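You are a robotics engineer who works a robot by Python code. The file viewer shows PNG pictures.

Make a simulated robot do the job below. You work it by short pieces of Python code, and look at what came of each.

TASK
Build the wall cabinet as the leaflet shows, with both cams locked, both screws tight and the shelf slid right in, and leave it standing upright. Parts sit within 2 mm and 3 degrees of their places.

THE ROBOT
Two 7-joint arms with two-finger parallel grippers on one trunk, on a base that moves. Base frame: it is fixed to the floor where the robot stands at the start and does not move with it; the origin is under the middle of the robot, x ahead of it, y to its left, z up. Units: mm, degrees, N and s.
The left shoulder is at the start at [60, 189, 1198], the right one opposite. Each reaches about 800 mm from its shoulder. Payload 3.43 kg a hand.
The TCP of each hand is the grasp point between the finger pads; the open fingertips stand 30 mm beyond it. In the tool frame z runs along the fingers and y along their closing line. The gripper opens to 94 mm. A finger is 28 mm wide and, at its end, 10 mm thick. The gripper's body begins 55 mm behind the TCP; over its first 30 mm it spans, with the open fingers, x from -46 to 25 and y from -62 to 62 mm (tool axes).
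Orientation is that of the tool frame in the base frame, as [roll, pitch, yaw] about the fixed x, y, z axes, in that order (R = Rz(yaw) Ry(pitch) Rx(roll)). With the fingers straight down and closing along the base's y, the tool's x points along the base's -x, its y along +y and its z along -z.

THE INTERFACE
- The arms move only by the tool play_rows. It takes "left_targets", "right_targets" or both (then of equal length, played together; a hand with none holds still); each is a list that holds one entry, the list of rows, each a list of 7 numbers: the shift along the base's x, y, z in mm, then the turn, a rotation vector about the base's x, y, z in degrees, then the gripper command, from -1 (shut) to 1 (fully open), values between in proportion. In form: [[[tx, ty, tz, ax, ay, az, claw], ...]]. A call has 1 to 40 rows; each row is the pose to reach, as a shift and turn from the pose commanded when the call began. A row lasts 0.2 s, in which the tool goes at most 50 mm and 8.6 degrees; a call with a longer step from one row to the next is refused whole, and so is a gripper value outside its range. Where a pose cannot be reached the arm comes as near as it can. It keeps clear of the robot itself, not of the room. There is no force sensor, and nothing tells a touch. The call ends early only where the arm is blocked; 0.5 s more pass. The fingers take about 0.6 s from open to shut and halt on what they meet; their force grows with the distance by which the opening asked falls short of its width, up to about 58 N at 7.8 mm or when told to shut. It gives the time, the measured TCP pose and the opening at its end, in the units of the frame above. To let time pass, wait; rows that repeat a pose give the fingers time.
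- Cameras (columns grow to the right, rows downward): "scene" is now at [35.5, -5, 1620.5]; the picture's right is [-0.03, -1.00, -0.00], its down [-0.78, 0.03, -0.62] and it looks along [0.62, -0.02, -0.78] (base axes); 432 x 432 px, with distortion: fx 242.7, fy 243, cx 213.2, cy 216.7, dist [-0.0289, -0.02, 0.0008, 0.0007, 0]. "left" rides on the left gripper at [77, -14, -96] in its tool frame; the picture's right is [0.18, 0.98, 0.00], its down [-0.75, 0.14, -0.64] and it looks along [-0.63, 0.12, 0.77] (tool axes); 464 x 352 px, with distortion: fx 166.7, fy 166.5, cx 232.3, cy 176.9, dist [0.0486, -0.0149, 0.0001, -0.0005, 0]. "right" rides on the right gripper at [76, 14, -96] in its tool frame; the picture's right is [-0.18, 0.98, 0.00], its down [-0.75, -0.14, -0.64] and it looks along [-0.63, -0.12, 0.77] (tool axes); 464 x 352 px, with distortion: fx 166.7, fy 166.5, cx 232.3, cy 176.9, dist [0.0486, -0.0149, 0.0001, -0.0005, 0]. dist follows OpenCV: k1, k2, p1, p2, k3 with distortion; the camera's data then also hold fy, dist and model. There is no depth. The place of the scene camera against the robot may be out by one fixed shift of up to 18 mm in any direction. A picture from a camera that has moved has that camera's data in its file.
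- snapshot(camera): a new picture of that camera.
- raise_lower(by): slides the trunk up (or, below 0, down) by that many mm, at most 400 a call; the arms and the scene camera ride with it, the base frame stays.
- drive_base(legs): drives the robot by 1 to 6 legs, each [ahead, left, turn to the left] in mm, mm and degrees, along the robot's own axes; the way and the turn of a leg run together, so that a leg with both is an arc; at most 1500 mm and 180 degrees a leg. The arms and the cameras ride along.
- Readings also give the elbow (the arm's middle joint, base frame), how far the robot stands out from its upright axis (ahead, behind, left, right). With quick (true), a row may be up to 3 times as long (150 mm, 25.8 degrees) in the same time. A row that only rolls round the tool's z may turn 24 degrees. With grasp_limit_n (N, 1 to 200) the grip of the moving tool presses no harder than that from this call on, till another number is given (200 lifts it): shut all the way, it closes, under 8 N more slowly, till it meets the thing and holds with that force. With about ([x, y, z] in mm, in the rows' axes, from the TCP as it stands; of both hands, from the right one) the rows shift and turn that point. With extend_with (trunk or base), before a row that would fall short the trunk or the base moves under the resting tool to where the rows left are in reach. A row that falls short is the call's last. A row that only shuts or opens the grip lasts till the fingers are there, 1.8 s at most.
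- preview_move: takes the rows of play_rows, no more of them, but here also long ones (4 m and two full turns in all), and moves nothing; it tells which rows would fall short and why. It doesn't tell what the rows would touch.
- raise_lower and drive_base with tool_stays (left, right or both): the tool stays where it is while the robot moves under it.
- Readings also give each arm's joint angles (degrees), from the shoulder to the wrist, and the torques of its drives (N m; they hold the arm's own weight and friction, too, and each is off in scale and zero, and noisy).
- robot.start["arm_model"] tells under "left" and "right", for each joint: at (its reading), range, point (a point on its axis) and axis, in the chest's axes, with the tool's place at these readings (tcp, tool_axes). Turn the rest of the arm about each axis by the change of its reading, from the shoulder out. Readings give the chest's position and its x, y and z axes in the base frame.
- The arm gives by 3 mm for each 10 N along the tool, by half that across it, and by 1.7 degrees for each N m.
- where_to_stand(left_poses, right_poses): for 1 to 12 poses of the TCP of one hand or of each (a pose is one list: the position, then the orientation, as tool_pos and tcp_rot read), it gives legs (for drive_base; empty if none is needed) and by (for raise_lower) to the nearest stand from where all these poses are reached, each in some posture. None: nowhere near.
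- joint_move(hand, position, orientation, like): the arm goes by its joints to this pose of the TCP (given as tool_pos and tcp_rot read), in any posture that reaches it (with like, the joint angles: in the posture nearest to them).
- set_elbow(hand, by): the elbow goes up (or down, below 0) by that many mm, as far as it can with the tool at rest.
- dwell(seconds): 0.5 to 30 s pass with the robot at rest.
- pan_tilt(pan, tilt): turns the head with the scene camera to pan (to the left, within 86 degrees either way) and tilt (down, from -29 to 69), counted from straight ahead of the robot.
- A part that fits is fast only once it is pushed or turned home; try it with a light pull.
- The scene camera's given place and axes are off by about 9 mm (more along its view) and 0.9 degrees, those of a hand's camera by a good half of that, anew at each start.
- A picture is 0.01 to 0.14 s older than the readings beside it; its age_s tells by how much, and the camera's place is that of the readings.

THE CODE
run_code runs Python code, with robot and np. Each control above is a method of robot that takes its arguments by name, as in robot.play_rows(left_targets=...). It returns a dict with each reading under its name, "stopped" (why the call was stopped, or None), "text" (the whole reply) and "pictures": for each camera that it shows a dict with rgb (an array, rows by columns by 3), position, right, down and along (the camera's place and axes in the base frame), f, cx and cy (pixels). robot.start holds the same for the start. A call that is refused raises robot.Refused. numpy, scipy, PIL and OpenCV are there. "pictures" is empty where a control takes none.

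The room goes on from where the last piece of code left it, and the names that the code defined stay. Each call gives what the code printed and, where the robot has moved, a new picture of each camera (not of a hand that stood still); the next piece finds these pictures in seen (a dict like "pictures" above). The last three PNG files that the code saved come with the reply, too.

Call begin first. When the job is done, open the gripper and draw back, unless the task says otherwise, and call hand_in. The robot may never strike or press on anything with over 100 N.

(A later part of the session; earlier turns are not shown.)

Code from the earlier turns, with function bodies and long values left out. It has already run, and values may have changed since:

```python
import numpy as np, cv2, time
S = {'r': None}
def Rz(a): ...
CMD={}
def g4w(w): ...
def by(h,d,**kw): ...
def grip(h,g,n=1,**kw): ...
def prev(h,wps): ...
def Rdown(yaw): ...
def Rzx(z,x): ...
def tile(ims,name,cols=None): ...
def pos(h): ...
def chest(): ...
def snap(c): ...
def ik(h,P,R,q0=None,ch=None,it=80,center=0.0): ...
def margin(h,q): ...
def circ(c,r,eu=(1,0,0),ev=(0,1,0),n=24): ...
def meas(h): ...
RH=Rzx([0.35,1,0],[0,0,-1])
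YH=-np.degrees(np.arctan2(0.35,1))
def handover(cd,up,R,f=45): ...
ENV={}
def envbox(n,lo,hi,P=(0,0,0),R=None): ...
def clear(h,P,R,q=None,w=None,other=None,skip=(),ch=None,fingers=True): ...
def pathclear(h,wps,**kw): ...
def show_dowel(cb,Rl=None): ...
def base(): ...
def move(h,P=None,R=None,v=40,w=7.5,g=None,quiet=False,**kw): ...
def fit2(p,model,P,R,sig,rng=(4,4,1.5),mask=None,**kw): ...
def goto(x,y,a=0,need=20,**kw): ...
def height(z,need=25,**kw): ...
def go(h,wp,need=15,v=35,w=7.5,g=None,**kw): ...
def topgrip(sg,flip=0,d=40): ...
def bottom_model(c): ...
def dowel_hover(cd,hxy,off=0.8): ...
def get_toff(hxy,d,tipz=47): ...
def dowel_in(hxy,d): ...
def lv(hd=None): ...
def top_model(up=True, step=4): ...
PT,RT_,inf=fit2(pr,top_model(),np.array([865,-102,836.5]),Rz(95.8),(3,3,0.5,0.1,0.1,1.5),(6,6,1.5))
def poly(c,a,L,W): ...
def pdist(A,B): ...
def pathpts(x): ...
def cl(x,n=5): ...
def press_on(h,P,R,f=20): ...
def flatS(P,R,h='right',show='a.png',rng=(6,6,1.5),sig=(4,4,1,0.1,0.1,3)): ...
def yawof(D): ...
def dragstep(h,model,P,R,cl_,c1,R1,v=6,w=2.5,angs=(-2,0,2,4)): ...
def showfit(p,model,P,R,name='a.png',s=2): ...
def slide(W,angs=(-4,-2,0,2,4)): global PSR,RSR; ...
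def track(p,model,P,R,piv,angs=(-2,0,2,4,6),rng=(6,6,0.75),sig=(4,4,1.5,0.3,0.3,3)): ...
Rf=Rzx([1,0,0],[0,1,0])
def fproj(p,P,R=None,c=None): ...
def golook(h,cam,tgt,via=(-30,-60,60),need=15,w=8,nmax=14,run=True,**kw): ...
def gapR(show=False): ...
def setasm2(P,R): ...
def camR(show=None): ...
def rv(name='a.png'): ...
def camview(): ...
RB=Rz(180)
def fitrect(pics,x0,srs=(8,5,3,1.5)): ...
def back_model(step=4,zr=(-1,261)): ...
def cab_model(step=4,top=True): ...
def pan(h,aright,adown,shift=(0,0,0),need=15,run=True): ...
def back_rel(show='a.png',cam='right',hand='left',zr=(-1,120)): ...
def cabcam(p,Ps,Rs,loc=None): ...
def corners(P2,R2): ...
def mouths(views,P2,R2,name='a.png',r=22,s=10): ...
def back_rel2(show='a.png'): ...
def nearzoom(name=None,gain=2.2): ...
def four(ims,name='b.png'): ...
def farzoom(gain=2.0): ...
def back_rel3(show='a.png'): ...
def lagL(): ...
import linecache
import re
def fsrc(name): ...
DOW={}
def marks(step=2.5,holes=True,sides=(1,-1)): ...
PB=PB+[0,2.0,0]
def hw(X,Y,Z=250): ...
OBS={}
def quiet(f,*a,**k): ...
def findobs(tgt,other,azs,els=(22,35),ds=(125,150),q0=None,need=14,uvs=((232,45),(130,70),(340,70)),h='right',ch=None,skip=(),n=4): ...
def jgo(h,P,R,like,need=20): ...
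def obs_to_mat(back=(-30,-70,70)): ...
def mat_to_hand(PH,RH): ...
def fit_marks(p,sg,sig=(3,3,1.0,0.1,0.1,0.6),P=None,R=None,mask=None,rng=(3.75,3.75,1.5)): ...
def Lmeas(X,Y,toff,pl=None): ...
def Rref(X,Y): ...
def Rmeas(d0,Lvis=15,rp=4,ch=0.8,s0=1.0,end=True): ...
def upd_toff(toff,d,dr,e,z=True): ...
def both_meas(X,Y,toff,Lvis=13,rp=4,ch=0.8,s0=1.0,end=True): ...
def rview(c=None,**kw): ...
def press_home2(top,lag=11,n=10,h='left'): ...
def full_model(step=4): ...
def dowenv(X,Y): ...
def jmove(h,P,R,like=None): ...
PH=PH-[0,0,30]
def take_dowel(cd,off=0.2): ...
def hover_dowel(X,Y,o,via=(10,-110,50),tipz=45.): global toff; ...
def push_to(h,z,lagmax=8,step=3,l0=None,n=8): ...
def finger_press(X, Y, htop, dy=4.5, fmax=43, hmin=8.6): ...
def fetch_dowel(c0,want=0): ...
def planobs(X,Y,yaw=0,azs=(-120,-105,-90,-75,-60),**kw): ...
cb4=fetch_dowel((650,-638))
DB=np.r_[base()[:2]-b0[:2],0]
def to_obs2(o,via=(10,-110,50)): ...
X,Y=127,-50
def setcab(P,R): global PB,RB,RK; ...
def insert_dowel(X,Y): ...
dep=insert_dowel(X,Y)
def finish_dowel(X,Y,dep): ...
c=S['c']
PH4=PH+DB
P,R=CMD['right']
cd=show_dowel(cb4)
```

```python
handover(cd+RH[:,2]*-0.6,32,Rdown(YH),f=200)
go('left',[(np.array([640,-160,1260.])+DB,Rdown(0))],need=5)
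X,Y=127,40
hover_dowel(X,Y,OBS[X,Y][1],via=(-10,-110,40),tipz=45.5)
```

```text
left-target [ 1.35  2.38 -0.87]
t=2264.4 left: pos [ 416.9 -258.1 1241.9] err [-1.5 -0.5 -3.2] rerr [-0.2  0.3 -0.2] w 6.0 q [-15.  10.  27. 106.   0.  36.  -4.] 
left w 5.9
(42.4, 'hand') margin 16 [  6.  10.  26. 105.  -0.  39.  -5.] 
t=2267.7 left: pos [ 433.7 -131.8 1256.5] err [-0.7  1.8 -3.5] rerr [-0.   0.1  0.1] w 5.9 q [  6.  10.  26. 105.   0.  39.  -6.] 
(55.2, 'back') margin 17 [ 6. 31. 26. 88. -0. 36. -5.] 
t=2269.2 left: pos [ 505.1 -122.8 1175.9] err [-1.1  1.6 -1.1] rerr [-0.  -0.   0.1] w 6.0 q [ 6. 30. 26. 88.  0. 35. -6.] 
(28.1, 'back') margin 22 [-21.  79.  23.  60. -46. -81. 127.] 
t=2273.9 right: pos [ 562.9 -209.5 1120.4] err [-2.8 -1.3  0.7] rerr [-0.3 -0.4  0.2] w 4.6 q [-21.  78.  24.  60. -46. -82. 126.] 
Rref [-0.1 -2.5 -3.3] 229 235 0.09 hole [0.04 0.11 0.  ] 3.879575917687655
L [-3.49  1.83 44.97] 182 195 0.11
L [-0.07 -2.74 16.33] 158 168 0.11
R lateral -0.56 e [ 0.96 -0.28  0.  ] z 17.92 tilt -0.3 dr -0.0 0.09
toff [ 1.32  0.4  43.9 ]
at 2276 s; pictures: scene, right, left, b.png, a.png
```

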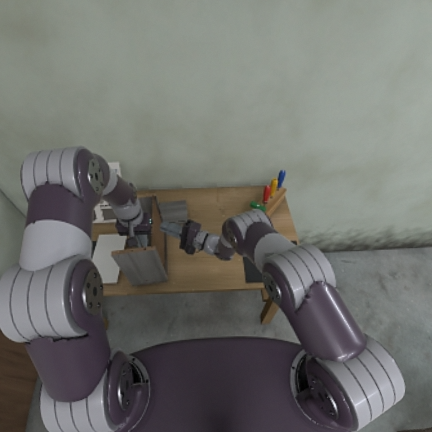

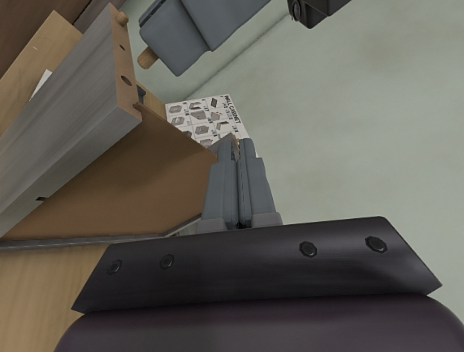

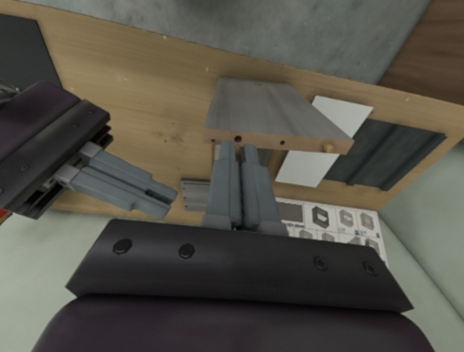

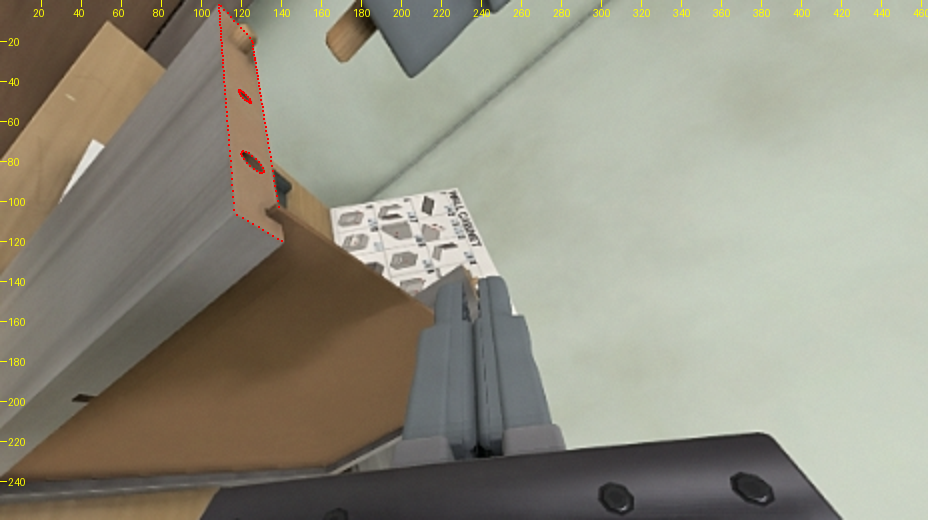

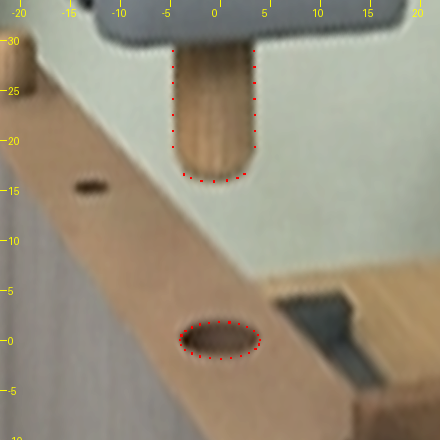

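```python
dep=insert_dowel(X,Y)
```

```text
d [-1.37 -2.72 17.83] | L [-1.3 -2.7 17.9] tilt -0.3 0.11 222 228
d [-0.5  -1.39  7.74] | L [-0.6 -1.4  7.1] tilt 0.1 0.15 192 216
d [-0.   -0.39  3.93] | L [ 0.  -0.4  3.4] tilt 0.2 0.22 181 196
[(1129.4, 0.3, -1), (1126.2, 0.0, 2), (1124.8, 1.6, 6), (1123.4, 3.3, 7), (1120.1, 2.9, 5), (1118.5, 4.3, 12)]
depth 9.745089415928533
at 2282 s; pictures: scene, left, a.png
```

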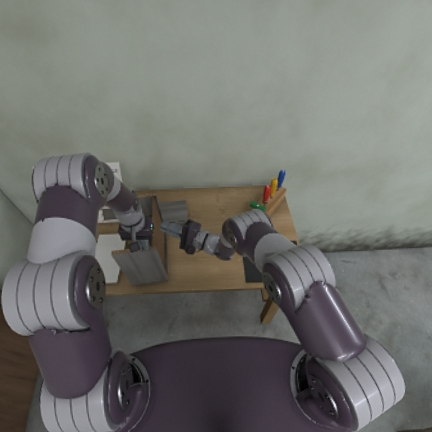

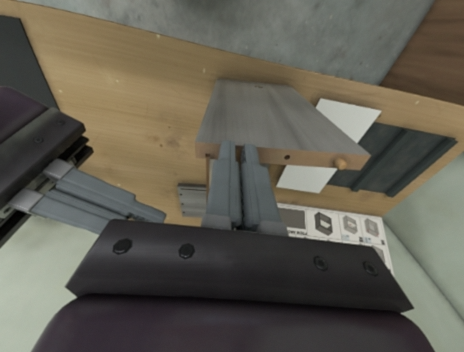

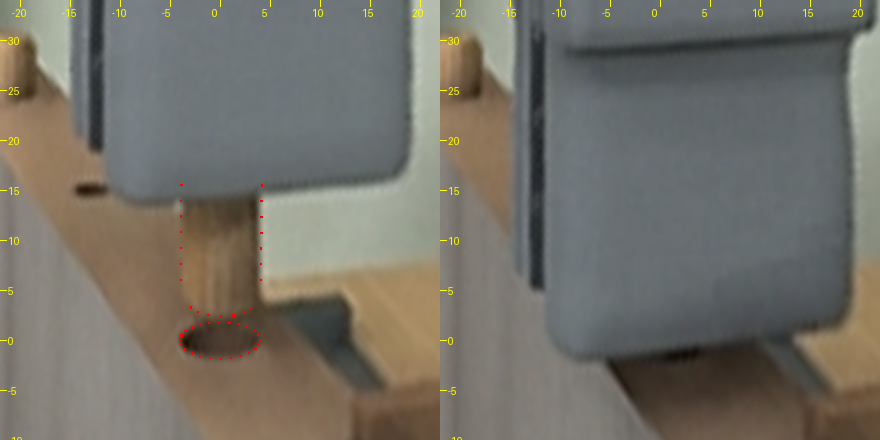

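```python
def finish_dowel(X,Y,dep):
    l=meas('left')[0][2]-CMD['left'][0][2]
    by('left',[0,0,max(0,l-2)],v=3,quiet=True); grip('left',g4w(16),3,quiet=True); by('left',[0,0,30],v=12,quiet=True)
    c=S['c']; v1=rview(pts=np.r_[circ(c,4)[0],circ(c+[0,0,30-dep],3.2)[0]]); DOW[X,Y]=1
    finger_press(X,Y,33-dep,fmax=45,hmin=9.3)
    dowenv(X,Y); pr=Rref(X,Y); c=S['c']; v2=rview(pts=np.r_[circ(c,4)[0],circ(c+[0,0,9],3.2)[0]]); tile([v1,v2],'a.png')
finish_dowel(X,Y,dep)
```

```text
start [-0.7 -0.5 27.4]
(24.4, 1, -0.1, [1.0, 1.0], 0.1)
(24.2, 5, 2.7, [1.0, 0.0], 0.1)
(22.5, 13, 4.0, [1.0, 1.0], 0.1)
(22.1, 19, 6.6, [1.0, 2.0], 0.1)
(20.9, 20, 8.4, [1.0, 2.0], 0.1)
(20.0, 23, 10.5, [0.0, 1.0], 0.1)
(17.7, 28, 11.3, [-0.0, 0.0], 0.1)
(16.5, 30, 13.1, [1.0, 0.0], 0.1)
(14.2, 32, 13.8, [1.0, -0.0], 0.1)
(14.0, 39, 16.6, [1.0, -1.0], 0.1)
(12.3, 39, 17.8, [2.0, -2.0], 0.1)
(10.3, 44, 18.8, [1.0, -0.0], 0.1)
(9.5, 48, 21.0, [2.0, -1.0], 0.1)
Rref [ 0.4 -1.1 -2.7] 198 210 0.09 hole [ 0.32 -0.2   0.  ] 3.553735170092924
at 2299 s; pictures: scene, left, a.png
```

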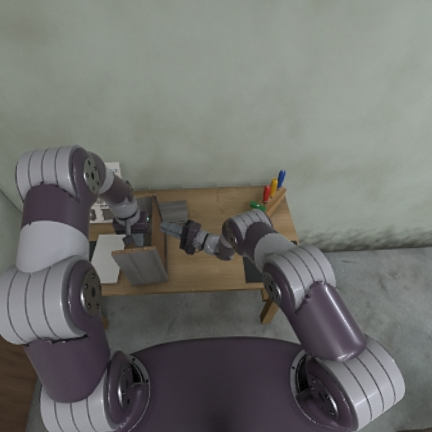

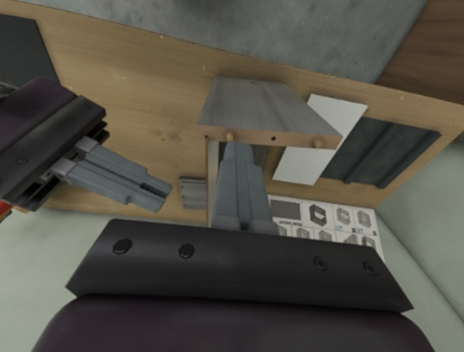

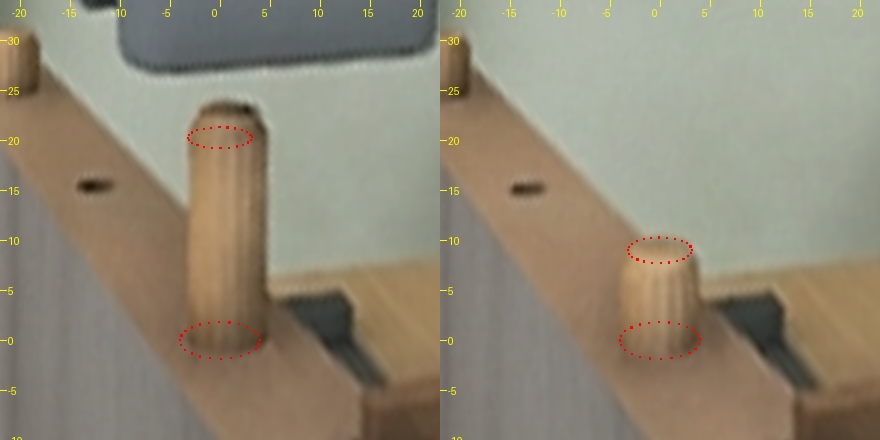

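```python
for n in ['top_model','press_on','dragstep','slide','track','flatS','flip','put','held_pose','inhand','heldpts']: fsrc(n)
print(PT,RT_,ENV['top'][:2])
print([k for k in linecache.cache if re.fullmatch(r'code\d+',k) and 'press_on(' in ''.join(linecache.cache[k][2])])
```

```text
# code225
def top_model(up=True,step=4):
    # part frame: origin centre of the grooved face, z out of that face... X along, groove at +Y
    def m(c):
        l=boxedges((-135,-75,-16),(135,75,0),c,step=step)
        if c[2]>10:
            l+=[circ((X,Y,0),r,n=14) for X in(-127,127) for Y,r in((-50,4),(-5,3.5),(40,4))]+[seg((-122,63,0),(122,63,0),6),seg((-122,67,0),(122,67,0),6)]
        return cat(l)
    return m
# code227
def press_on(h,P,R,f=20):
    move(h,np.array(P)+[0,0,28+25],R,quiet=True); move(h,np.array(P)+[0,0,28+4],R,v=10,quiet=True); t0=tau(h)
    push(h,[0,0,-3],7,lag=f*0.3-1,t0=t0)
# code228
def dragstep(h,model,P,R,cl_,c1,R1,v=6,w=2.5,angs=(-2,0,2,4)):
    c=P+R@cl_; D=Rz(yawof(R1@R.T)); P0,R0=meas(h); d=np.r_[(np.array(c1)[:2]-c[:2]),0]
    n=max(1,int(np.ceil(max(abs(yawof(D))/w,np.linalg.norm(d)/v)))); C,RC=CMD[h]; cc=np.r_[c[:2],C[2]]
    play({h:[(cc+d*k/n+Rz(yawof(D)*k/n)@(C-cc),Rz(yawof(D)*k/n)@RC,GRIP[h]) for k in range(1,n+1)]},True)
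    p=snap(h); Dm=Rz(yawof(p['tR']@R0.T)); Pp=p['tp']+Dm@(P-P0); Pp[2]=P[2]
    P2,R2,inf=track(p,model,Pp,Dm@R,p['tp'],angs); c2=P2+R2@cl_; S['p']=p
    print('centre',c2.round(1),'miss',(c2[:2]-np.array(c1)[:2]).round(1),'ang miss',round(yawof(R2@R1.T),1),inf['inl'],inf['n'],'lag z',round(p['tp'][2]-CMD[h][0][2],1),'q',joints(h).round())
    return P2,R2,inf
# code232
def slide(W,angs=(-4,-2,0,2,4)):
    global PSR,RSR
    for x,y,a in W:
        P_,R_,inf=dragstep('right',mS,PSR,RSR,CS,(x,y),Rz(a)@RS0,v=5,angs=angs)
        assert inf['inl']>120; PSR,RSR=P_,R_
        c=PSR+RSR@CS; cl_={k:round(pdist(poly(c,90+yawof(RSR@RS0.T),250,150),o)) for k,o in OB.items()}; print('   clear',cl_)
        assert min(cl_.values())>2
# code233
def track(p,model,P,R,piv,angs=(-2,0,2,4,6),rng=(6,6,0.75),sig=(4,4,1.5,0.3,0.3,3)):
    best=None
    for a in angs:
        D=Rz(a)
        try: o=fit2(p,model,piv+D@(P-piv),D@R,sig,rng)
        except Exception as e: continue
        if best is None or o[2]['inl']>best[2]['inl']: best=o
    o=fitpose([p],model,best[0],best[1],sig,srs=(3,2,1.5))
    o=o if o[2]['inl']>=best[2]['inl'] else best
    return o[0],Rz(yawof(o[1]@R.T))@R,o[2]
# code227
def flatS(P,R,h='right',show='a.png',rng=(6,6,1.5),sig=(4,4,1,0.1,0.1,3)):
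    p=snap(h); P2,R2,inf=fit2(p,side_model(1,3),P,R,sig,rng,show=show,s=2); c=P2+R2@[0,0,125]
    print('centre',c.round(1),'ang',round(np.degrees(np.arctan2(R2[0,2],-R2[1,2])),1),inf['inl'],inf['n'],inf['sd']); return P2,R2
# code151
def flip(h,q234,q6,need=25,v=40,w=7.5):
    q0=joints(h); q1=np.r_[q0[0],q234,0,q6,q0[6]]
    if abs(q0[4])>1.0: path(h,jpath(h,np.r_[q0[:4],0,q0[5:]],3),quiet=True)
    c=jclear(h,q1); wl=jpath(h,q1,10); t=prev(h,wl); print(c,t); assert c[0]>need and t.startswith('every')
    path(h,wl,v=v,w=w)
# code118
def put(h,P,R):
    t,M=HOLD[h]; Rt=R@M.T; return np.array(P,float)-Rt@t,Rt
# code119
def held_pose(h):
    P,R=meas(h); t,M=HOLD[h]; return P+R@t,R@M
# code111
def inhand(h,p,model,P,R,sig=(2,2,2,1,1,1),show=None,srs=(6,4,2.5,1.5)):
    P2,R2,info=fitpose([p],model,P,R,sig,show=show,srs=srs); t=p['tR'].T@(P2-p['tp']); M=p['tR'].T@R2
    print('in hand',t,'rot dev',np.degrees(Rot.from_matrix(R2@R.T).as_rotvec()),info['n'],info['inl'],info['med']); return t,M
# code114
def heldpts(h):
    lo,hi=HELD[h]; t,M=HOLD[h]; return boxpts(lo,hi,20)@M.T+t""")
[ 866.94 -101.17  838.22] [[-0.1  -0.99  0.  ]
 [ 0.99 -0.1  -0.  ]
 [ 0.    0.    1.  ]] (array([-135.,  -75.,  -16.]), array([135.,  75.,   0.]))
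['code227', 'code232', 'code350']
at 2299 s; pictures: none, as the robot has not moved
```

```python
c,C=chest(); b=base(); print(c-np.r_[b[:2],0],ENV['tools'],ENV['leaflet'][:3])
for bx,by_,z in[(275,-400,1200),(275,-400,1270),(275,-340,1230)]:
    ch=(np.array([bx,by_,z],float),np.eye(3)); print(bx,by_,z)
    for P in[(880,-165,866),(880,-280,866),(880,-400,866),(835,-335,866),(670,-335,866),(790,-335,855),(570,-335,855)]:
        for h,q0 in(('left',[0,50,20,70,0,35,0]),('right',[0,50,20,70,0,35,0])):
            q,e1,e2=ik(h,np.array(P,float),Rdown(0),np.array(q0,float),ch,center=10)
            print('  ',P,h,q.round(),round(e1),round(margin(h,q)),clear(h,np.array(P,float),Rdown(0),q,94,False,('top','table'),ch),end='')
        print()
```

```text
[  -0.48    0.24 1386.2 ] (array([ 735., -700.,  820.]), array([1010., -520., 1080.]), array([0., 0., 0.]), array([[1., 0., 0.],
       [0., 1., 0.],
       [0., 0., 1.]])) (array([825.,  45., 820.]), array([1050.,  480., 1090.]), array([0., 0., 0.]))
275 -400 1200
   (880, -165, 866) left [ 5. 79.  3. 48. -0. 50. -5.] 0 5 (15.2, 'sL')   (880, -165, 866) right [-38.  98. -15.  32.   0.  54.  38.] 76 1 (2.6, 'sL')
   (880, -280, 866) left [-7. 80.  2. 47. -0. 51.  7.] 0 4 (90.8, 'sR')   (880, -280, 866) right [-29.  95. -14.  39.   0.  54.  29.] 32 1 (103.4, 'tools')
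   (880, -400, 866) left [-19.  92. -15.  48.  -0.  54.  19.] 9 1 (51.0, 'tools')   (880, -400, 866) right [-19.  92. -15.  48.   0.  54.  19.] 9 1 (48.9, 'tools')
   (835, -335, 866) left [-14.  69.  11.  58.  -0.  42.  14.] 0 13 (116.0, 'tools')   (835, -335, 866) right [-27.  89. -12.  48.   0.  54.  27.] 0 1 (97.6, 'tools')
   (670, -335, 866) left [-20.  41.  35.  92.  -0.  13.  21.] 0 42 (89.3, 'mat')   (670, -335, 866) right [-37.  49.  28.  80.   0.  23.  37.] 0 32 (89.3, 'mat')
   (790, -335, 855) left [-15.  60.  20.  68.  -0.  32.  15.] 0 23 (116.0, 'tools')   (790, -335, 855) right [-29.  72.  10.  55.   0.  42.  29.] 0 13 (110.2, 'tools')
   (570, -335, 855) left [-28.  32.  47. 104.   1.  -3.  27.] 0 43 (87.5, 'mat')   (570, -335, 855) right [-47.  40.  38.  92.   0.  10.  47.] 0 45 (87.5, 'mat')
275 -400 1270
   (880, -165, 866) left [ 5. 95. -2. 36. -0. 51. -5.] 0 4 (13.7, 'sL')   (880, -165, 866) right [-38. 105. -10.  21.  -0.  54.  38.] 93 1 (2.6, 'sL')
   (880, -280, 866) left [-7. 97. -4. 34. -0. 53.  7.] 0 2 (92.2, 'sL')   (880, -280, 866) right [-29. 106. -15.  29.   0.  54.  29.] 46 1 (104.7, 'sL')
   (880, -400, 866) left [-19. 104. -14.  34.  -0.  54.  19.] 14 1 (51.0, 'tools')   (880, -400, 866) right [-19. 104. -14.  34.   0.  54.  19.] 13 1 (47.5, 'tools')
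   (835, -335, 866) left [-14.  82.   9.  49.  -0.  40.  14.] 0 15 (116.0, 'tools')   (835, -335, 866) right [-27.  98.  -2.  30.   0.  54.  27.] 5 1 (96.2, 'tools')
   (670, -335, 866) left [-20.  53.  35.  83.  -0.   8.  21.] 0 47 (89.3, 'mat')   (670, -335, 866) right [-37.  61.  28.  71.   0.  19.  37.] 0 36 (89.3, 'mat')
   (790, -335, 855) left [-15.  73.  19.  59.  -0.  29.  15.] 0 26 (116.0, 'tools')   (790, -335, 855) right [-29.  86.   7.  45.   0.  42.  29.] 0 13 (110.8, 'tools')
   (570, -335, 855) left [-28.  46.  49.  93.   0.  -8.  28.] 0 46 (87.5, 'mat')   (570, -335, 855) right [-47.  53.  39.  82.   1.   6.  46.] 0 49 (87.5, 'mat')
275 -340 1230
   (880, -165, 866) left [-2. 84.  2. 45. -0. 49.  2.] 0 6 (12.9, 'sL')   (880, -165, 866) right [-34. 101. -15.  32.   0.  54.  34.] 58 1 (2.6, 'sL')
   (880, -280, 866) left [-13.  95. -12.  43.  -0.  54.  13.] 0 1 (62.2, 'back')   (880, -280, 866) right [-24.  98. -15.  39.   0.  54.  24.] 22 1 (104.7, 'sL')
   (880, -400, 866) left [-25.  98. -15.  39.  -0.  54.  25.] 22 1 (51.0, 'tools')   (880, -400, 866) right [-13.  95. -12.  43.   0.  54.  13.] 0 1 (51.0, 'tools')
   (835, -335, 866) left [-20.  80.   6.  49.  -0.  45.  20.] 0 10 (108.5, 'back')   (835, -335, 866) right [-21.  80.   5.  48.   0.  46.  21.] 0 9 (116.0, 'tools')
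   (670, -335, 866) left [-29.  49.  33.  84.  -0.  15.  29.] 0 40 (89.3, 'mat')   (670, -335, 866) right [-30.  49.  32.  83.   0.  15.  30.] 0 40 (89.3, 'mat')
   (790, -335, 855) left [-22.  69.  17.  59.  -0.  35.  22.] 0 20 (116.0, 'tools')   (790, -335, 855) right [-23.  70.  16.  59.   0.  35.  23.] 0 20 (116.0, 'tools')
   (570, -335, 855) left [-38.  40.  46.  94.  -3.   1.  41.] 0 49 (87.5, 'mat')   (570, -335, 855) right [-39.  41.  44.  94.   4.   1.  36.] 0 51 (87.5, 'mat')
at 2299 s; pictures: none, as the robot has not moved
```

```python
go('left',[(np.array([440,-120,1270.]),Rdown(0))],g=g4w(60),need=10)
c=chest()[0]; P,R=CMD['right']
Rpark=Rzx([1,0,0],[0,1,0])
go('right',[(P+[-10,-110,50],R),(c+[420,-200,-40],Rpark)],w=7.5)
go('left',[(c+[430,20,-110],Rdown(0))])
goto(275,-400)
go('left',[(np.array([720,-330,1200.]),Rdown(10))])
height(1200)
print(pos('left'),pos('right'))
go('left',[(np.array([850,-220,960.]),Rdown(25))])
p=snap('left'); P_,R_,inf=fit2(p,top_model(),PT,RT_,(4,4,1,0.1,0.1,2),(6,6,1.5)); print(P_,yawof(R_),inf); showfit(p,top_model(),P_,R_)
```

```text
(46.7, 'dow127_40') margin 13 [  8.   9.  25. 104.  -0.  42.  -7.] 
t=2300.7 left: pos [ 435.9 -120.3 1268.5] err [-4.1 -0.3 -1.5] rerr [ 0.   0.2 -0.2] w 60.3 q [  8.   9.  26. 104.   0.  41.  -8.] 
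(52.0, 'back') margin 10 [  4.   6.  45. 137.  -4. -98.  90.] 
t=2303.9 right: pos [ 448.1 -552.  1346.8] err [-2.1  1.2  0.6] rerr [-0.   0.4  0.3] w 4.6 q [  4.   5.  45. 137.  -4. -97.  89.] 
(73.2, 'hand') margin 7 [-24.  19.  21.  91.  -0.  48.  25.] 
t=2306.6 left: pos [ 460.1 -333.7 1273.2] err [-0.2 -0.5 -3. ] rerr [ 0.1  0.2 -0.2] w 60.3 q [-24.  19.  22.  92.   0.  48.  24.] 
base [ 270.1 -401.4   -0.2] None [] L [ 705. -379. 1273.] R [ 695. -600. 1344.]
(81.2, 'hand') margin 9 [-17.  25.  27.  92.  -0.  37.  27.] 
t=2310.1 left: pos [ 716.1 -327.  1202.1] err [-3.9  3.   2.1] rerr [-0.3 -0.2  0.4] w 60.3 q [-16.  24.  27.  92.   0.  36.  27.] 
chest [ 272. -400. 1202.] None [] L [ 717. -328. 1016.] R [ 693. -600. 1161.]
[ 717.42 -328.28 1016.  ] [ 692.88 -599.57 1161.3 ]
(48.4, 'sL') margin 6 [-1. 54. 16. 61. -0. 49. 26.] 
t=2314.6 left: pos [ 850.2 -218.7  959.3] err [ 0.2  1.3 -0.7] rerr [-0.4  0.1 -0.2] w 60.3 q [-0. 54. 16. 61.  0. 49. 25.] 
[ 867.61 -100.38  837.34] 95.84979349529843 {'n': 267, 'inl': 225, 'med': 0.21, 'sd': array([0.07, 0.12, 0.21, 0.08, 0.09, 0.04])}
at 2315 s; pictures: scene, right, left, a.png
```

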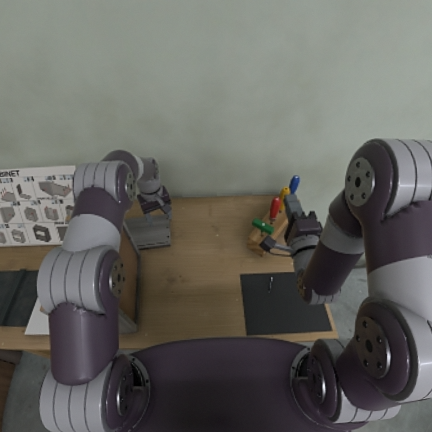

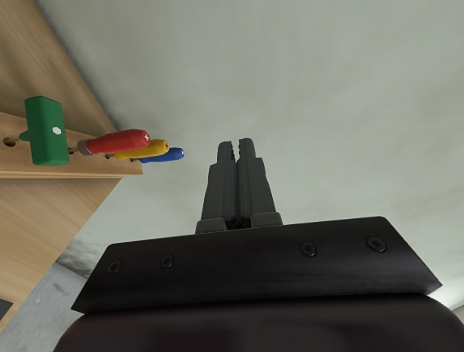

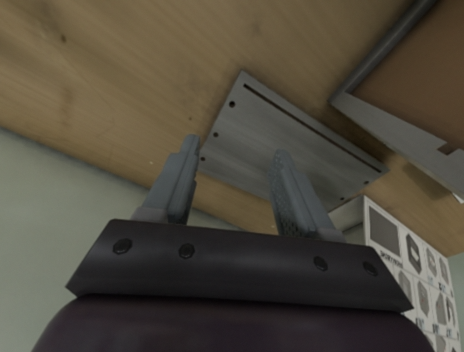

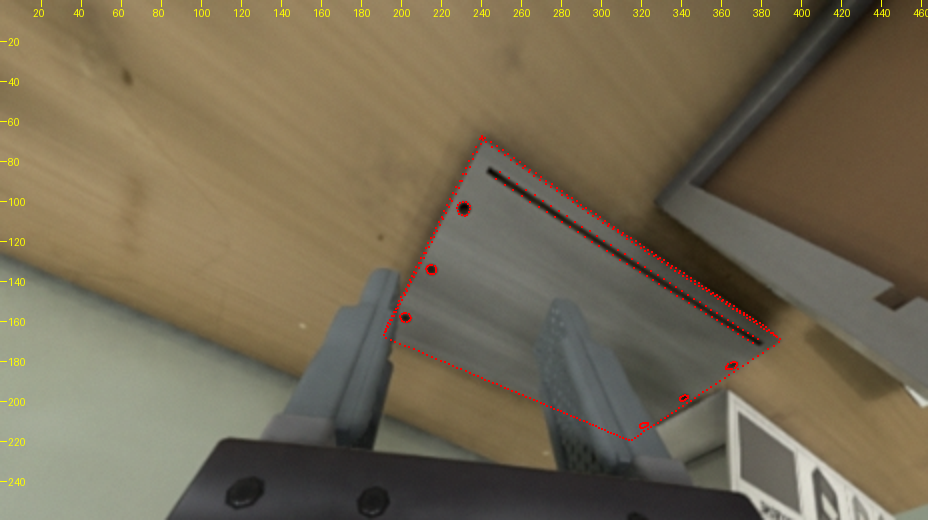

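```python
PT=np.r_[P_[:2],836.5]; RT_=Rz(yawof(R_)); mT=top_model()
Pp=np.array([872,-168,836.5]); Rp=Rdown(28)
print(pathclear('left',[(Pp+[0,0,53],Rp),(Pp+[0,0,28],Rp)],w=60,skip=('top','table')),prev('left',[(Pp+[0,0,53],Rp),(Pp+[0,0,20],Rp)]))
def cabpoly(): return poly(PB,yawof(RB),270,150)
def slideT(W,h='left',angs=(-4,-2,0,2,4),v=5):
    global PT,RT_
    for x,y,a in W:
        P_,R_,inf=dragstep(h,mT,PT,RT_,np.zeros(3),(x,y),Rz(a),v=v,angs=angs)
        assert inf['inl']>110; PT,RT_=np.r_[P_[:2],836.5],R_
        d=pdist(poly(PT,yawof(RT_),270,150),cabpoly()); print('   yaw',round(yawof(RT_),1),'gap to cabinet',round(d)); assert d>8
press_on('left',Pp,Rp,f=22)
try: slideT([(868,-125,95.5),(869,-160,95),(868,-200,94)])
finally: showfit(S['p'],mT,PT,RT_)
```

```text
((12.9, 'sL'), 'ikerr', 0.0, 'margin', 5, array([ 5., 74., 12., 45., -0., 49., 24.])) every row is in reach
cmd 3.0 went 1.5 lag 0.6 pos [ 872.9 -166.6  866.1] F [ 1. -1. -2.] w 60.3
cmd 6.0 went 2.0 lag 3.2 pos [ 873.2 -166.9  865.7] F [  9.  -2. -11.] w 60.3
cmd 9.0 went 2.0 lag 6.2 pos [ 873.2 -166.9  865.7] F [  8.   1. -16.] w 60.3
centre [ 867.4 -123.1  836. ] miss [-0.6  1.9] ang miss 0.4 189 218 lag z 5.6 q [ 3. 74. 12. 45.  0. 49. 25.]
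   yaw 95.9 gap to cabinet 20
centre [ 868.3 -160.   836.1] miss [-0.7 -0. ] ang miss 0.2 171 199 lag z 5.8 q [-1. 74. 12. 45. -0. 49. 29.]
   yaw 95.2 gap to cabinet 20
centre [ 867.8 -198.9  836.4] miss [-0.2  1.1] ang miss 0.2 184 210 lag z 6.0 q [-6. 74. 12. 45. -0. 49. 32.]
   yaw 94.2 gap to cabinet 18
at 2324 s; pictures: scene, left, a.png
```

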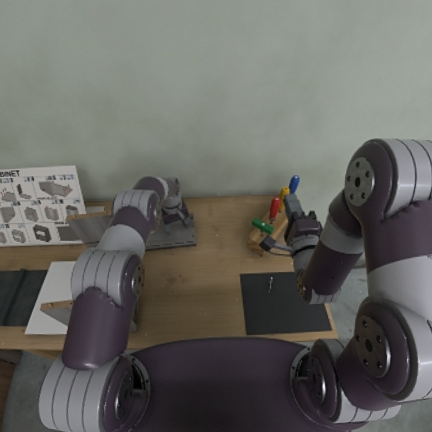

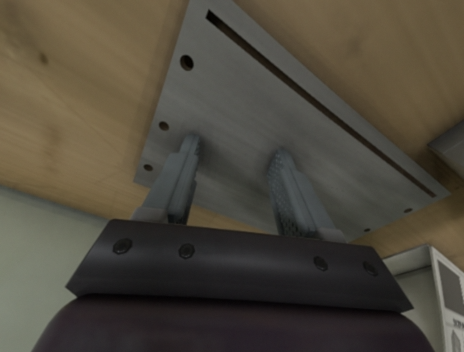

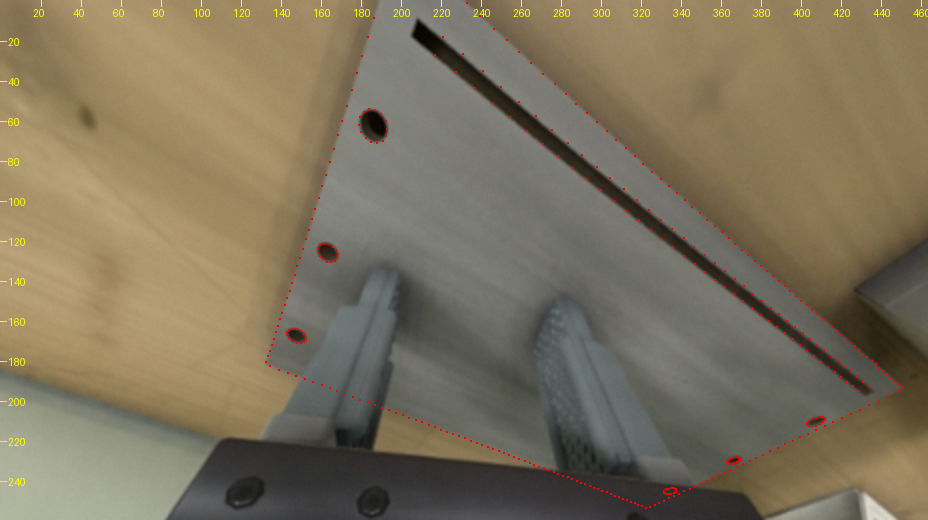

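```python
try: slideT([(867,-240,93),(864,-280,92),(852,-308,91),(832,-328,90.5)])
finally: showfit(S['p'],mT,PT,RT_)
```

```text
centre [ 866.8 -241.5  837.6] miss [-0.2 -1.5] ang miss 0.5 181 212 lag z 7.2 q [-10.  76.  10.  42.   0.  51.  35.]
   yaw 93.5 gap to cabinet 15
centre [ 863.6 -277.5  836.3] miss [-0.4  2.5] ang miss -0.1 185 220 lag z 6.0 q [-14.  77.  10.  42.  -0.  51.  37.]
   yaw 91.9 gap to cabinet 14
centre [ 852.6 -308.4  837.3] miss [ 0.6 -0.4] ang miss 0.1 186 208 lag z 7.0 q [-17.  76.  11.  43.  -0.  50.  40.]
   yaw 91.1 gap to cabinet 38
centre [ 833.6 -329.3  836.5] miss [ 1.6 -1.3] ang miss -0.1 184 215 lag z 6.1 q [-20.  71.  14.  48.  -0.  47.  42.]
   yaw 90.4 gap to cabinet 56
at 2331 s; pictures: scene, left, a.png
```

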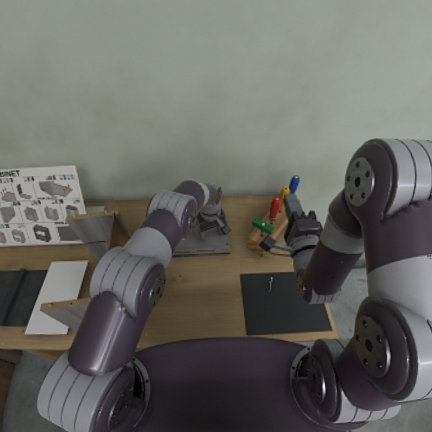

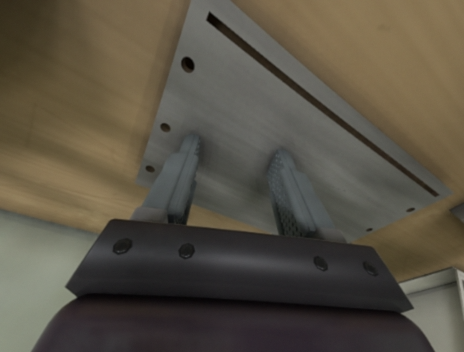

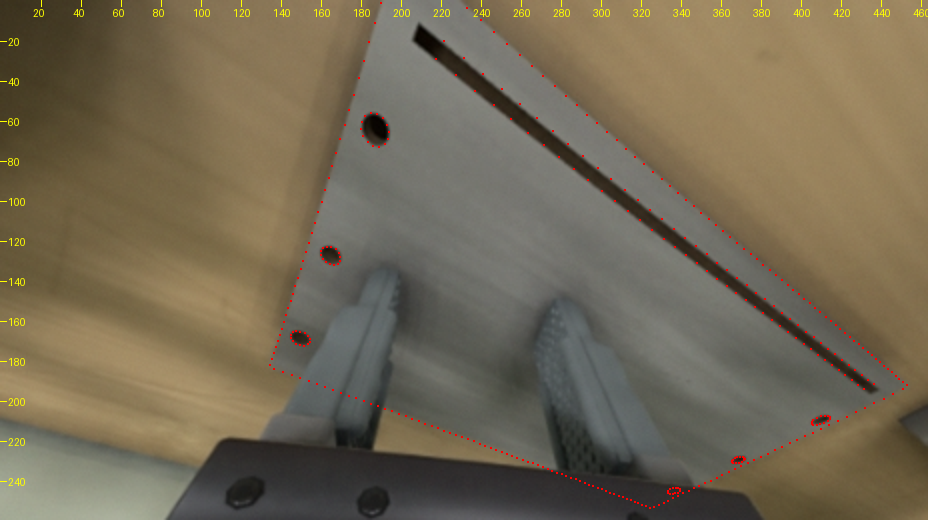

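```python
try: slideT([(800,-331,90.2),(750,-331,90),(690,-331,90),(630,-331,90),(570,-331,90)],v=6)
finally: showfit(S['p'],mT,PT,RT_)
print(pos('left'))
```

```text
centre [ 798.8 -332.4  836.6] miss [-1.2 -1.4] ang miss 0.5 191 212 lag z 6.2 q [-22.  63.  20.  57.   0.  40.  43.]
   yaw 90.7 gap to cabinet 57
centre [ 750.1 -330.8  837.1] miss [0.1 0.2] ang miss -0.5 179 213 lag z 6.7 q [-24.  53.  27.  69.  -0.  30.  45.]
   yaw 89.5 gap to cabinet 50
centre [ 689.8 -331.5  836.2] miss [-0.2 -0.5] ang miss -0.3 179 214 lag z 5.9 q [-28.  45.  34.  80.   0.  21.  49.]
   yaw 89.7 gap to cabinet 46
centre [ 632.3 -331.3  836.4] miss [ 2.3 -0.3] ang miss -0.3 179 215 lag z 5.9 q [-32.  38.  40.  90.  -0.  12.  53.]
   yaw 89.7 gap to cabinet 41
centre [ 569.8 -330.8  835.9] miss [-0.2  0.2] ang miss -0.3 187 216 lag z 5.4 q [-38.  32.  45.  99.  -1.   4.  61.]
   yaw 89.7 gap to cabinet 36
[ 567.68 -400.2   865.5 ]
at 2342 s; pictures: scene, left, a.png
```

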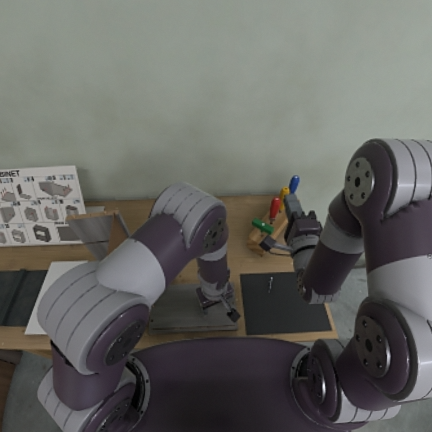

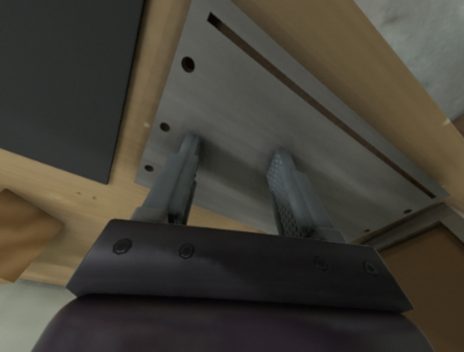

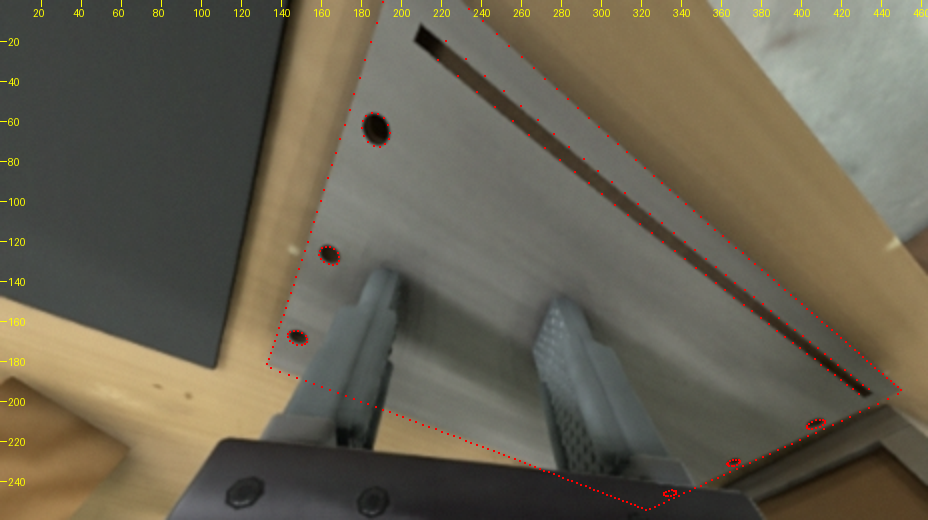

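```python
by('left',[0,0,20],v=5,quiet=True); by('left',[0,0,50],quiet=True)
def topenv(): envbox('top',(-135,-75,-16),(135,75,0),PT,RT_)
topenv()
go('left',[(np.array([760,-331,930.]),Rdown(0))],g=1)
goto(160,-400)
move('left',[640,-331,905],Rdown(0),quiet=True,g=1)
p=snap('left'); P_,R_,inf=track(p,mT,PT,RT_,PT,(0,)); print(P_,yawof(R_),inf['inl'],p['tp']); PT,RT_=np.r_[P_[:2],836.5],R_
xf=PT[0]+75+14
move('left',[xf+7,PT[1],880],v=15,quiet=True); move('left',[xf+7,PT[1],855],v=6,quiet=True); print(meas('left')[0])
move('left',[xf-50,PT[1],855],v=7,quiet=True)
p=snap('left'); d=np.array([p['tp'][0]-xf,0,0]); P_,R_,inf=track(p,mT,PT+d,RT_,PT+d,(0,)); print(P_,yawof(R_),inf['inl'],p['tp']); showfit(p,mT,P_,R_)
PT,RT_=np.r_[P_[:2],836.5],R_
```

```text
(47.4, 'hand') margin 22 [-15.  42.  27.  77.  -0.  33.  16.] 
t=2345.9 left: pos [ 761.  -329.5  929.6] err [ 1.   1.5 -0.4] rerr [-0.2  0.4  0.1] w 93.9 q [-15.  42.  28.  78.   0.  33.  15.] 
base [ 159.9 -398.4   -0.4] None [] L [ 650. -327.  929.] R [ 584. -597. 1160.]
[ 567.83 -331.2   836.43] 89.95369826130208 131 [ 641.26 -332.18  904.34]
[ 664.47 -331.07  856.01]
[ 518.81 -329.72  837.18] 89.87112270832529 83 [ 607.62 -331.31  856.24]
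at 2353 s; pictures: scene, right, left, a.png
```

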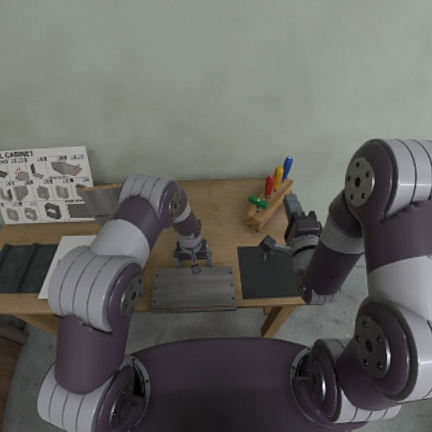

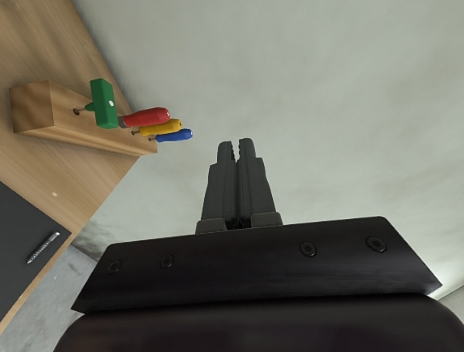

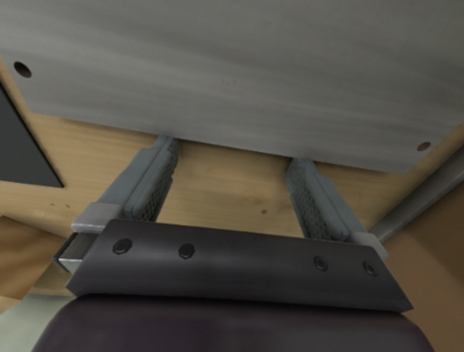

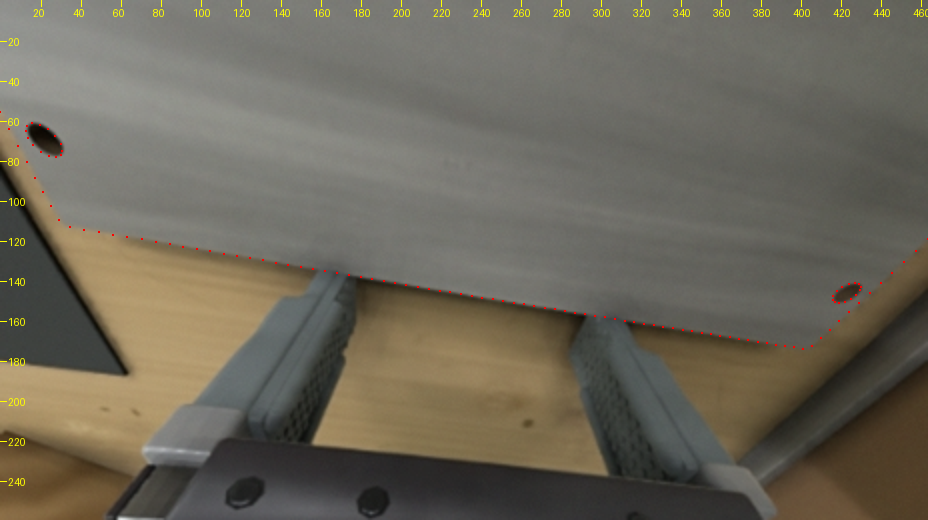

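```python
by('left',[479-PT[0],0,0],v=6,quiet=True)
by('left',[8,0,0],quiet=True); by('left',[0,0,70],quiet=True); move('left',[520,-331,980],quiet=True)
p=snap('left'); d=np.array([479-PT[0],0,0]); P_,R_,inf=track(p,mT,PT+d,RT_,PT+d,(0,)); print(P_,yawof(R_),inf['inl']); showfit(p,mT,P_,R_)
PT,RT_=np.r_[P_[:2],836.5],R_; topenv()
print([np.round(j['range']) for j in robot.start['arm_model']['left']['joints']] if 'joints' in robot.start['arm_model']['left'] else robot.start['arm_model']['left'].keys())
uY=RB@[0,1,0]; uX=RB@[1,0,0]
RLa=Rzx(uY,uX); RLb=Rzx(uY,-uX); RRa=Rzx(-uY,-uX)
PLp=PB+RB@[0,-60,258]; PRp=PB+RB@[0,60,258]
for bx,by_,z in[(100,-200,1300),(100,-120,1300),(100,-200,1380),(160,-150,1340),(60,-150,1300)]:
    ch=(np.array([bx,by_,z],float),np.eye(3)); print(bx,by_,z)
    for nm,h,P,R,q0 in[('La','left',PLp,RLa,[-15,35,60,90,-55,-93,90]),('Lb','left',PLp,RLb,[-15,35,60,90,-55,-93,-90]),('La+','left',PLp+[0,0,110],RLa,[-15,35,60,90,-55,-93,90]),('R+','right',PRp+[0,0,110],RRa,[-15,35,60,90,-55,-93,-90])]:
        best=None
        for s5 in(-1,1):
          for s7 in(-90,0,90):
            q0=np.array([10,50,40,80,55*s5,-80,s7],float); q,e1,e2=ik(h,P,R,q0,ch,center=10)
            if e1<1 and e2<0.5 and(best is None or margin(h,q)>margin(h,best)): best=q
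        print('  ',nm,None if best is None else (best.round(),round(margin(h,best))))
```

```text
[ 478.33 -328.93  835.99] 89.79669145369043 196
dict_keys(['at', 'range', 'point', 'axis', 'slides', 'tcp', 'tool_axes'])
100 -200 1300
   La (array([  24.,   78.,   11.,   59., -106., -100.,  121.]), 15)
   Lb (array([  24.,   75.,   18.,   53., -106., -101.,  -57.]), 14)
   La+ (array([  24.,   60.,   10.,   72., -106., -101.,  126.]), 14)
   R+ (array([ -6.,  46.,  52.,  32., -89., -89., -40.]), 26)
100 -120 1300
   La (array([ 15.,  72.,  16.,  65., -99., -95., 116.]), 20)
   Lb (array([ 15.,  68.,  24.,  59., -99., -95., -62.]), 20)
   La+ (array([ 15.,  55.,  14.,  79., -99., -95., 122.]), 20)
   R+ (array([  4.,  56.,  21.,  63., -96., -95., -51.]), 20)
100 -200 1380
   La (array([  24.,   96.,    7.,   42., -106., -101.,  124.]), 14)
   Lb (array([  24.,   95.,   10.,   39., -106., -101.,  -55.]), 14)
   La+ (array([  24.,   72.,   11.,   63., -106., -100.,  122.]), 15)
   R+ (array([ -6.,  62.,  44.,  30., -89., -89., -46.]), 26)
160 -150 1340
   La (array([  21.,   73.,   20.,   71., -106.,  -94.,  105.]), 21)
   Lb (array([  21.,   69.,   29.,   64., -106.,  -95.,  -73.]), 20)
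   La+ (array([  21.,   54.,   19.,   87., -105.,  -95.,  109.]), 20)
   R+ (array([  0.,  51.,  30.,  74., -94., -92., -65.]), 23)
60 -150 1300
   La (array([  17.,   82.,    9.,   51., -100.,  -98.,  128.]), 17)
   Lb (array([  17.,   80.,   15.,   46., -100.,  -98.,  -51.]), 17)
   La+ (array([ 17.,  64.,   9.,  65., -99., -98., 131.]), 17)
   R+ (array([  0.,  65.,  16.,  50., -93., -94., -42.]), 21)
at 2357 s; pictures: scene, left, a.png
```

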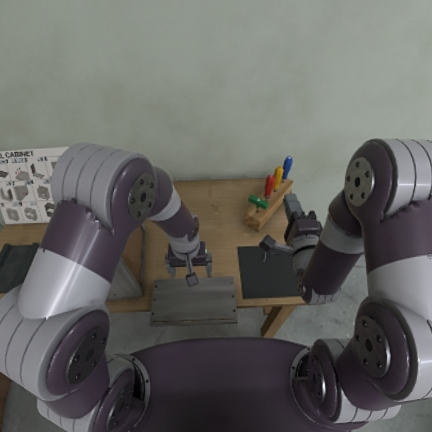

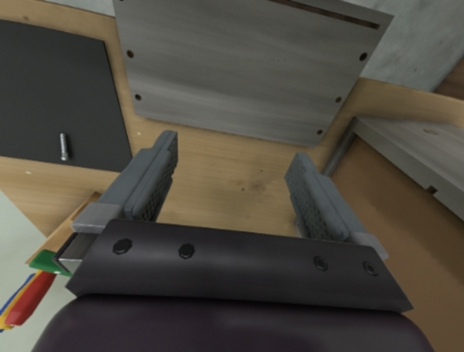

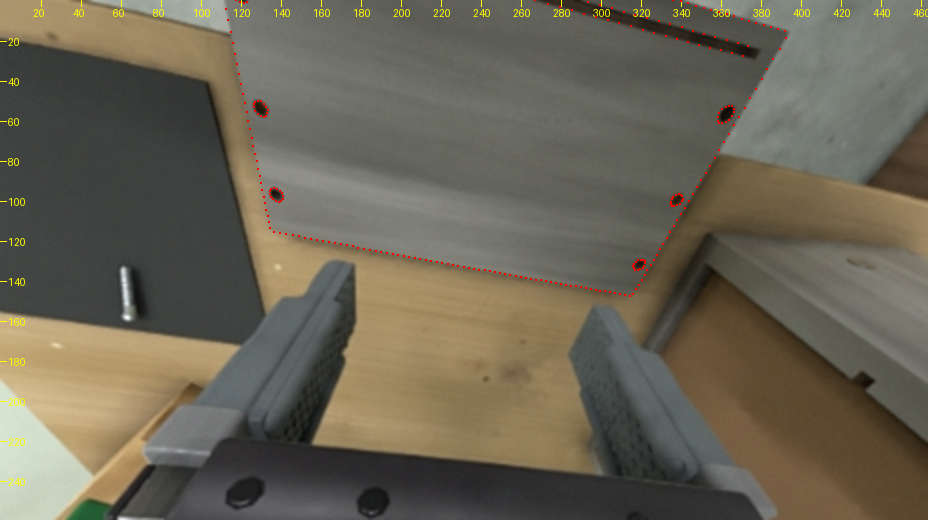

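```python
goto(-110,-398)
c=chest()[0]
go('left',[(c+[380,200,-130],Rdown(0))],g=g4w(50))
goto(-110,-180); height(1120)
y0=PT[1]
go('right',[([320,y0-20,1000],Rf),([335,y0,920],Rf),([345,y0,829],Rf)],w=7.5,g=g4w(60),v=25)
p=snap('right'); P_,R_,inf=fit2(p,mT,PT,RT_,(3,3,3,0.2,0.2,1),(6,6,4.5)); print(P_,yawof(R_),inf,p['tp']); showfit(p,mT,P_,R_)
```

```text
base [-116.  -398.1   -0.7] None [] L [ 247. -331.  978.] R [ 309. -597. 1159.]
(123.0, 'hand') margin 18 [  2.   5.  29. 110.  -0.  37.  -2.] 
t=2360.6 left: pos [ 265.6 -198.6 1070.4] err [-2.8 -1.9 -0.4] rerr [-0.1 -0.1 -0. ] w 50.2 q [  3.   5.  29. 110.   0.  36.  -2.] 
base [-110.9 -180.8   -0.6] None [] L [ 272.   18. 1072.] R [ 311. -379. 1160.]
chest [-108. -183. 1120.] None [] L [271.  18. 989.] R [ 313. -381. 1078.]
(28.3, 'top') margin 4 [ -13.   60.   59.   82.   13. -111.   95.] 
t=2367.1 right: pos [ 343.7 -329.1  829.6] err [-1.3 -0.2  0.6] rerr [ 0.3 -0.4 -0.1] w 59.7 q [ -13.   52.   69.   76.   14. -108.   94.] 
[ 475.73 -331.07  835.87] 89.86129911743757 {'n': 108, 'inl': 108, 'med': 0.09, 'sd': array([0.81, 1.76, 0.27, 0.06, 0.2 , 0.58])} [ 344.02 -329.36  829.89]
at 2367 s; pictures: scene, right, left, a.png
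```

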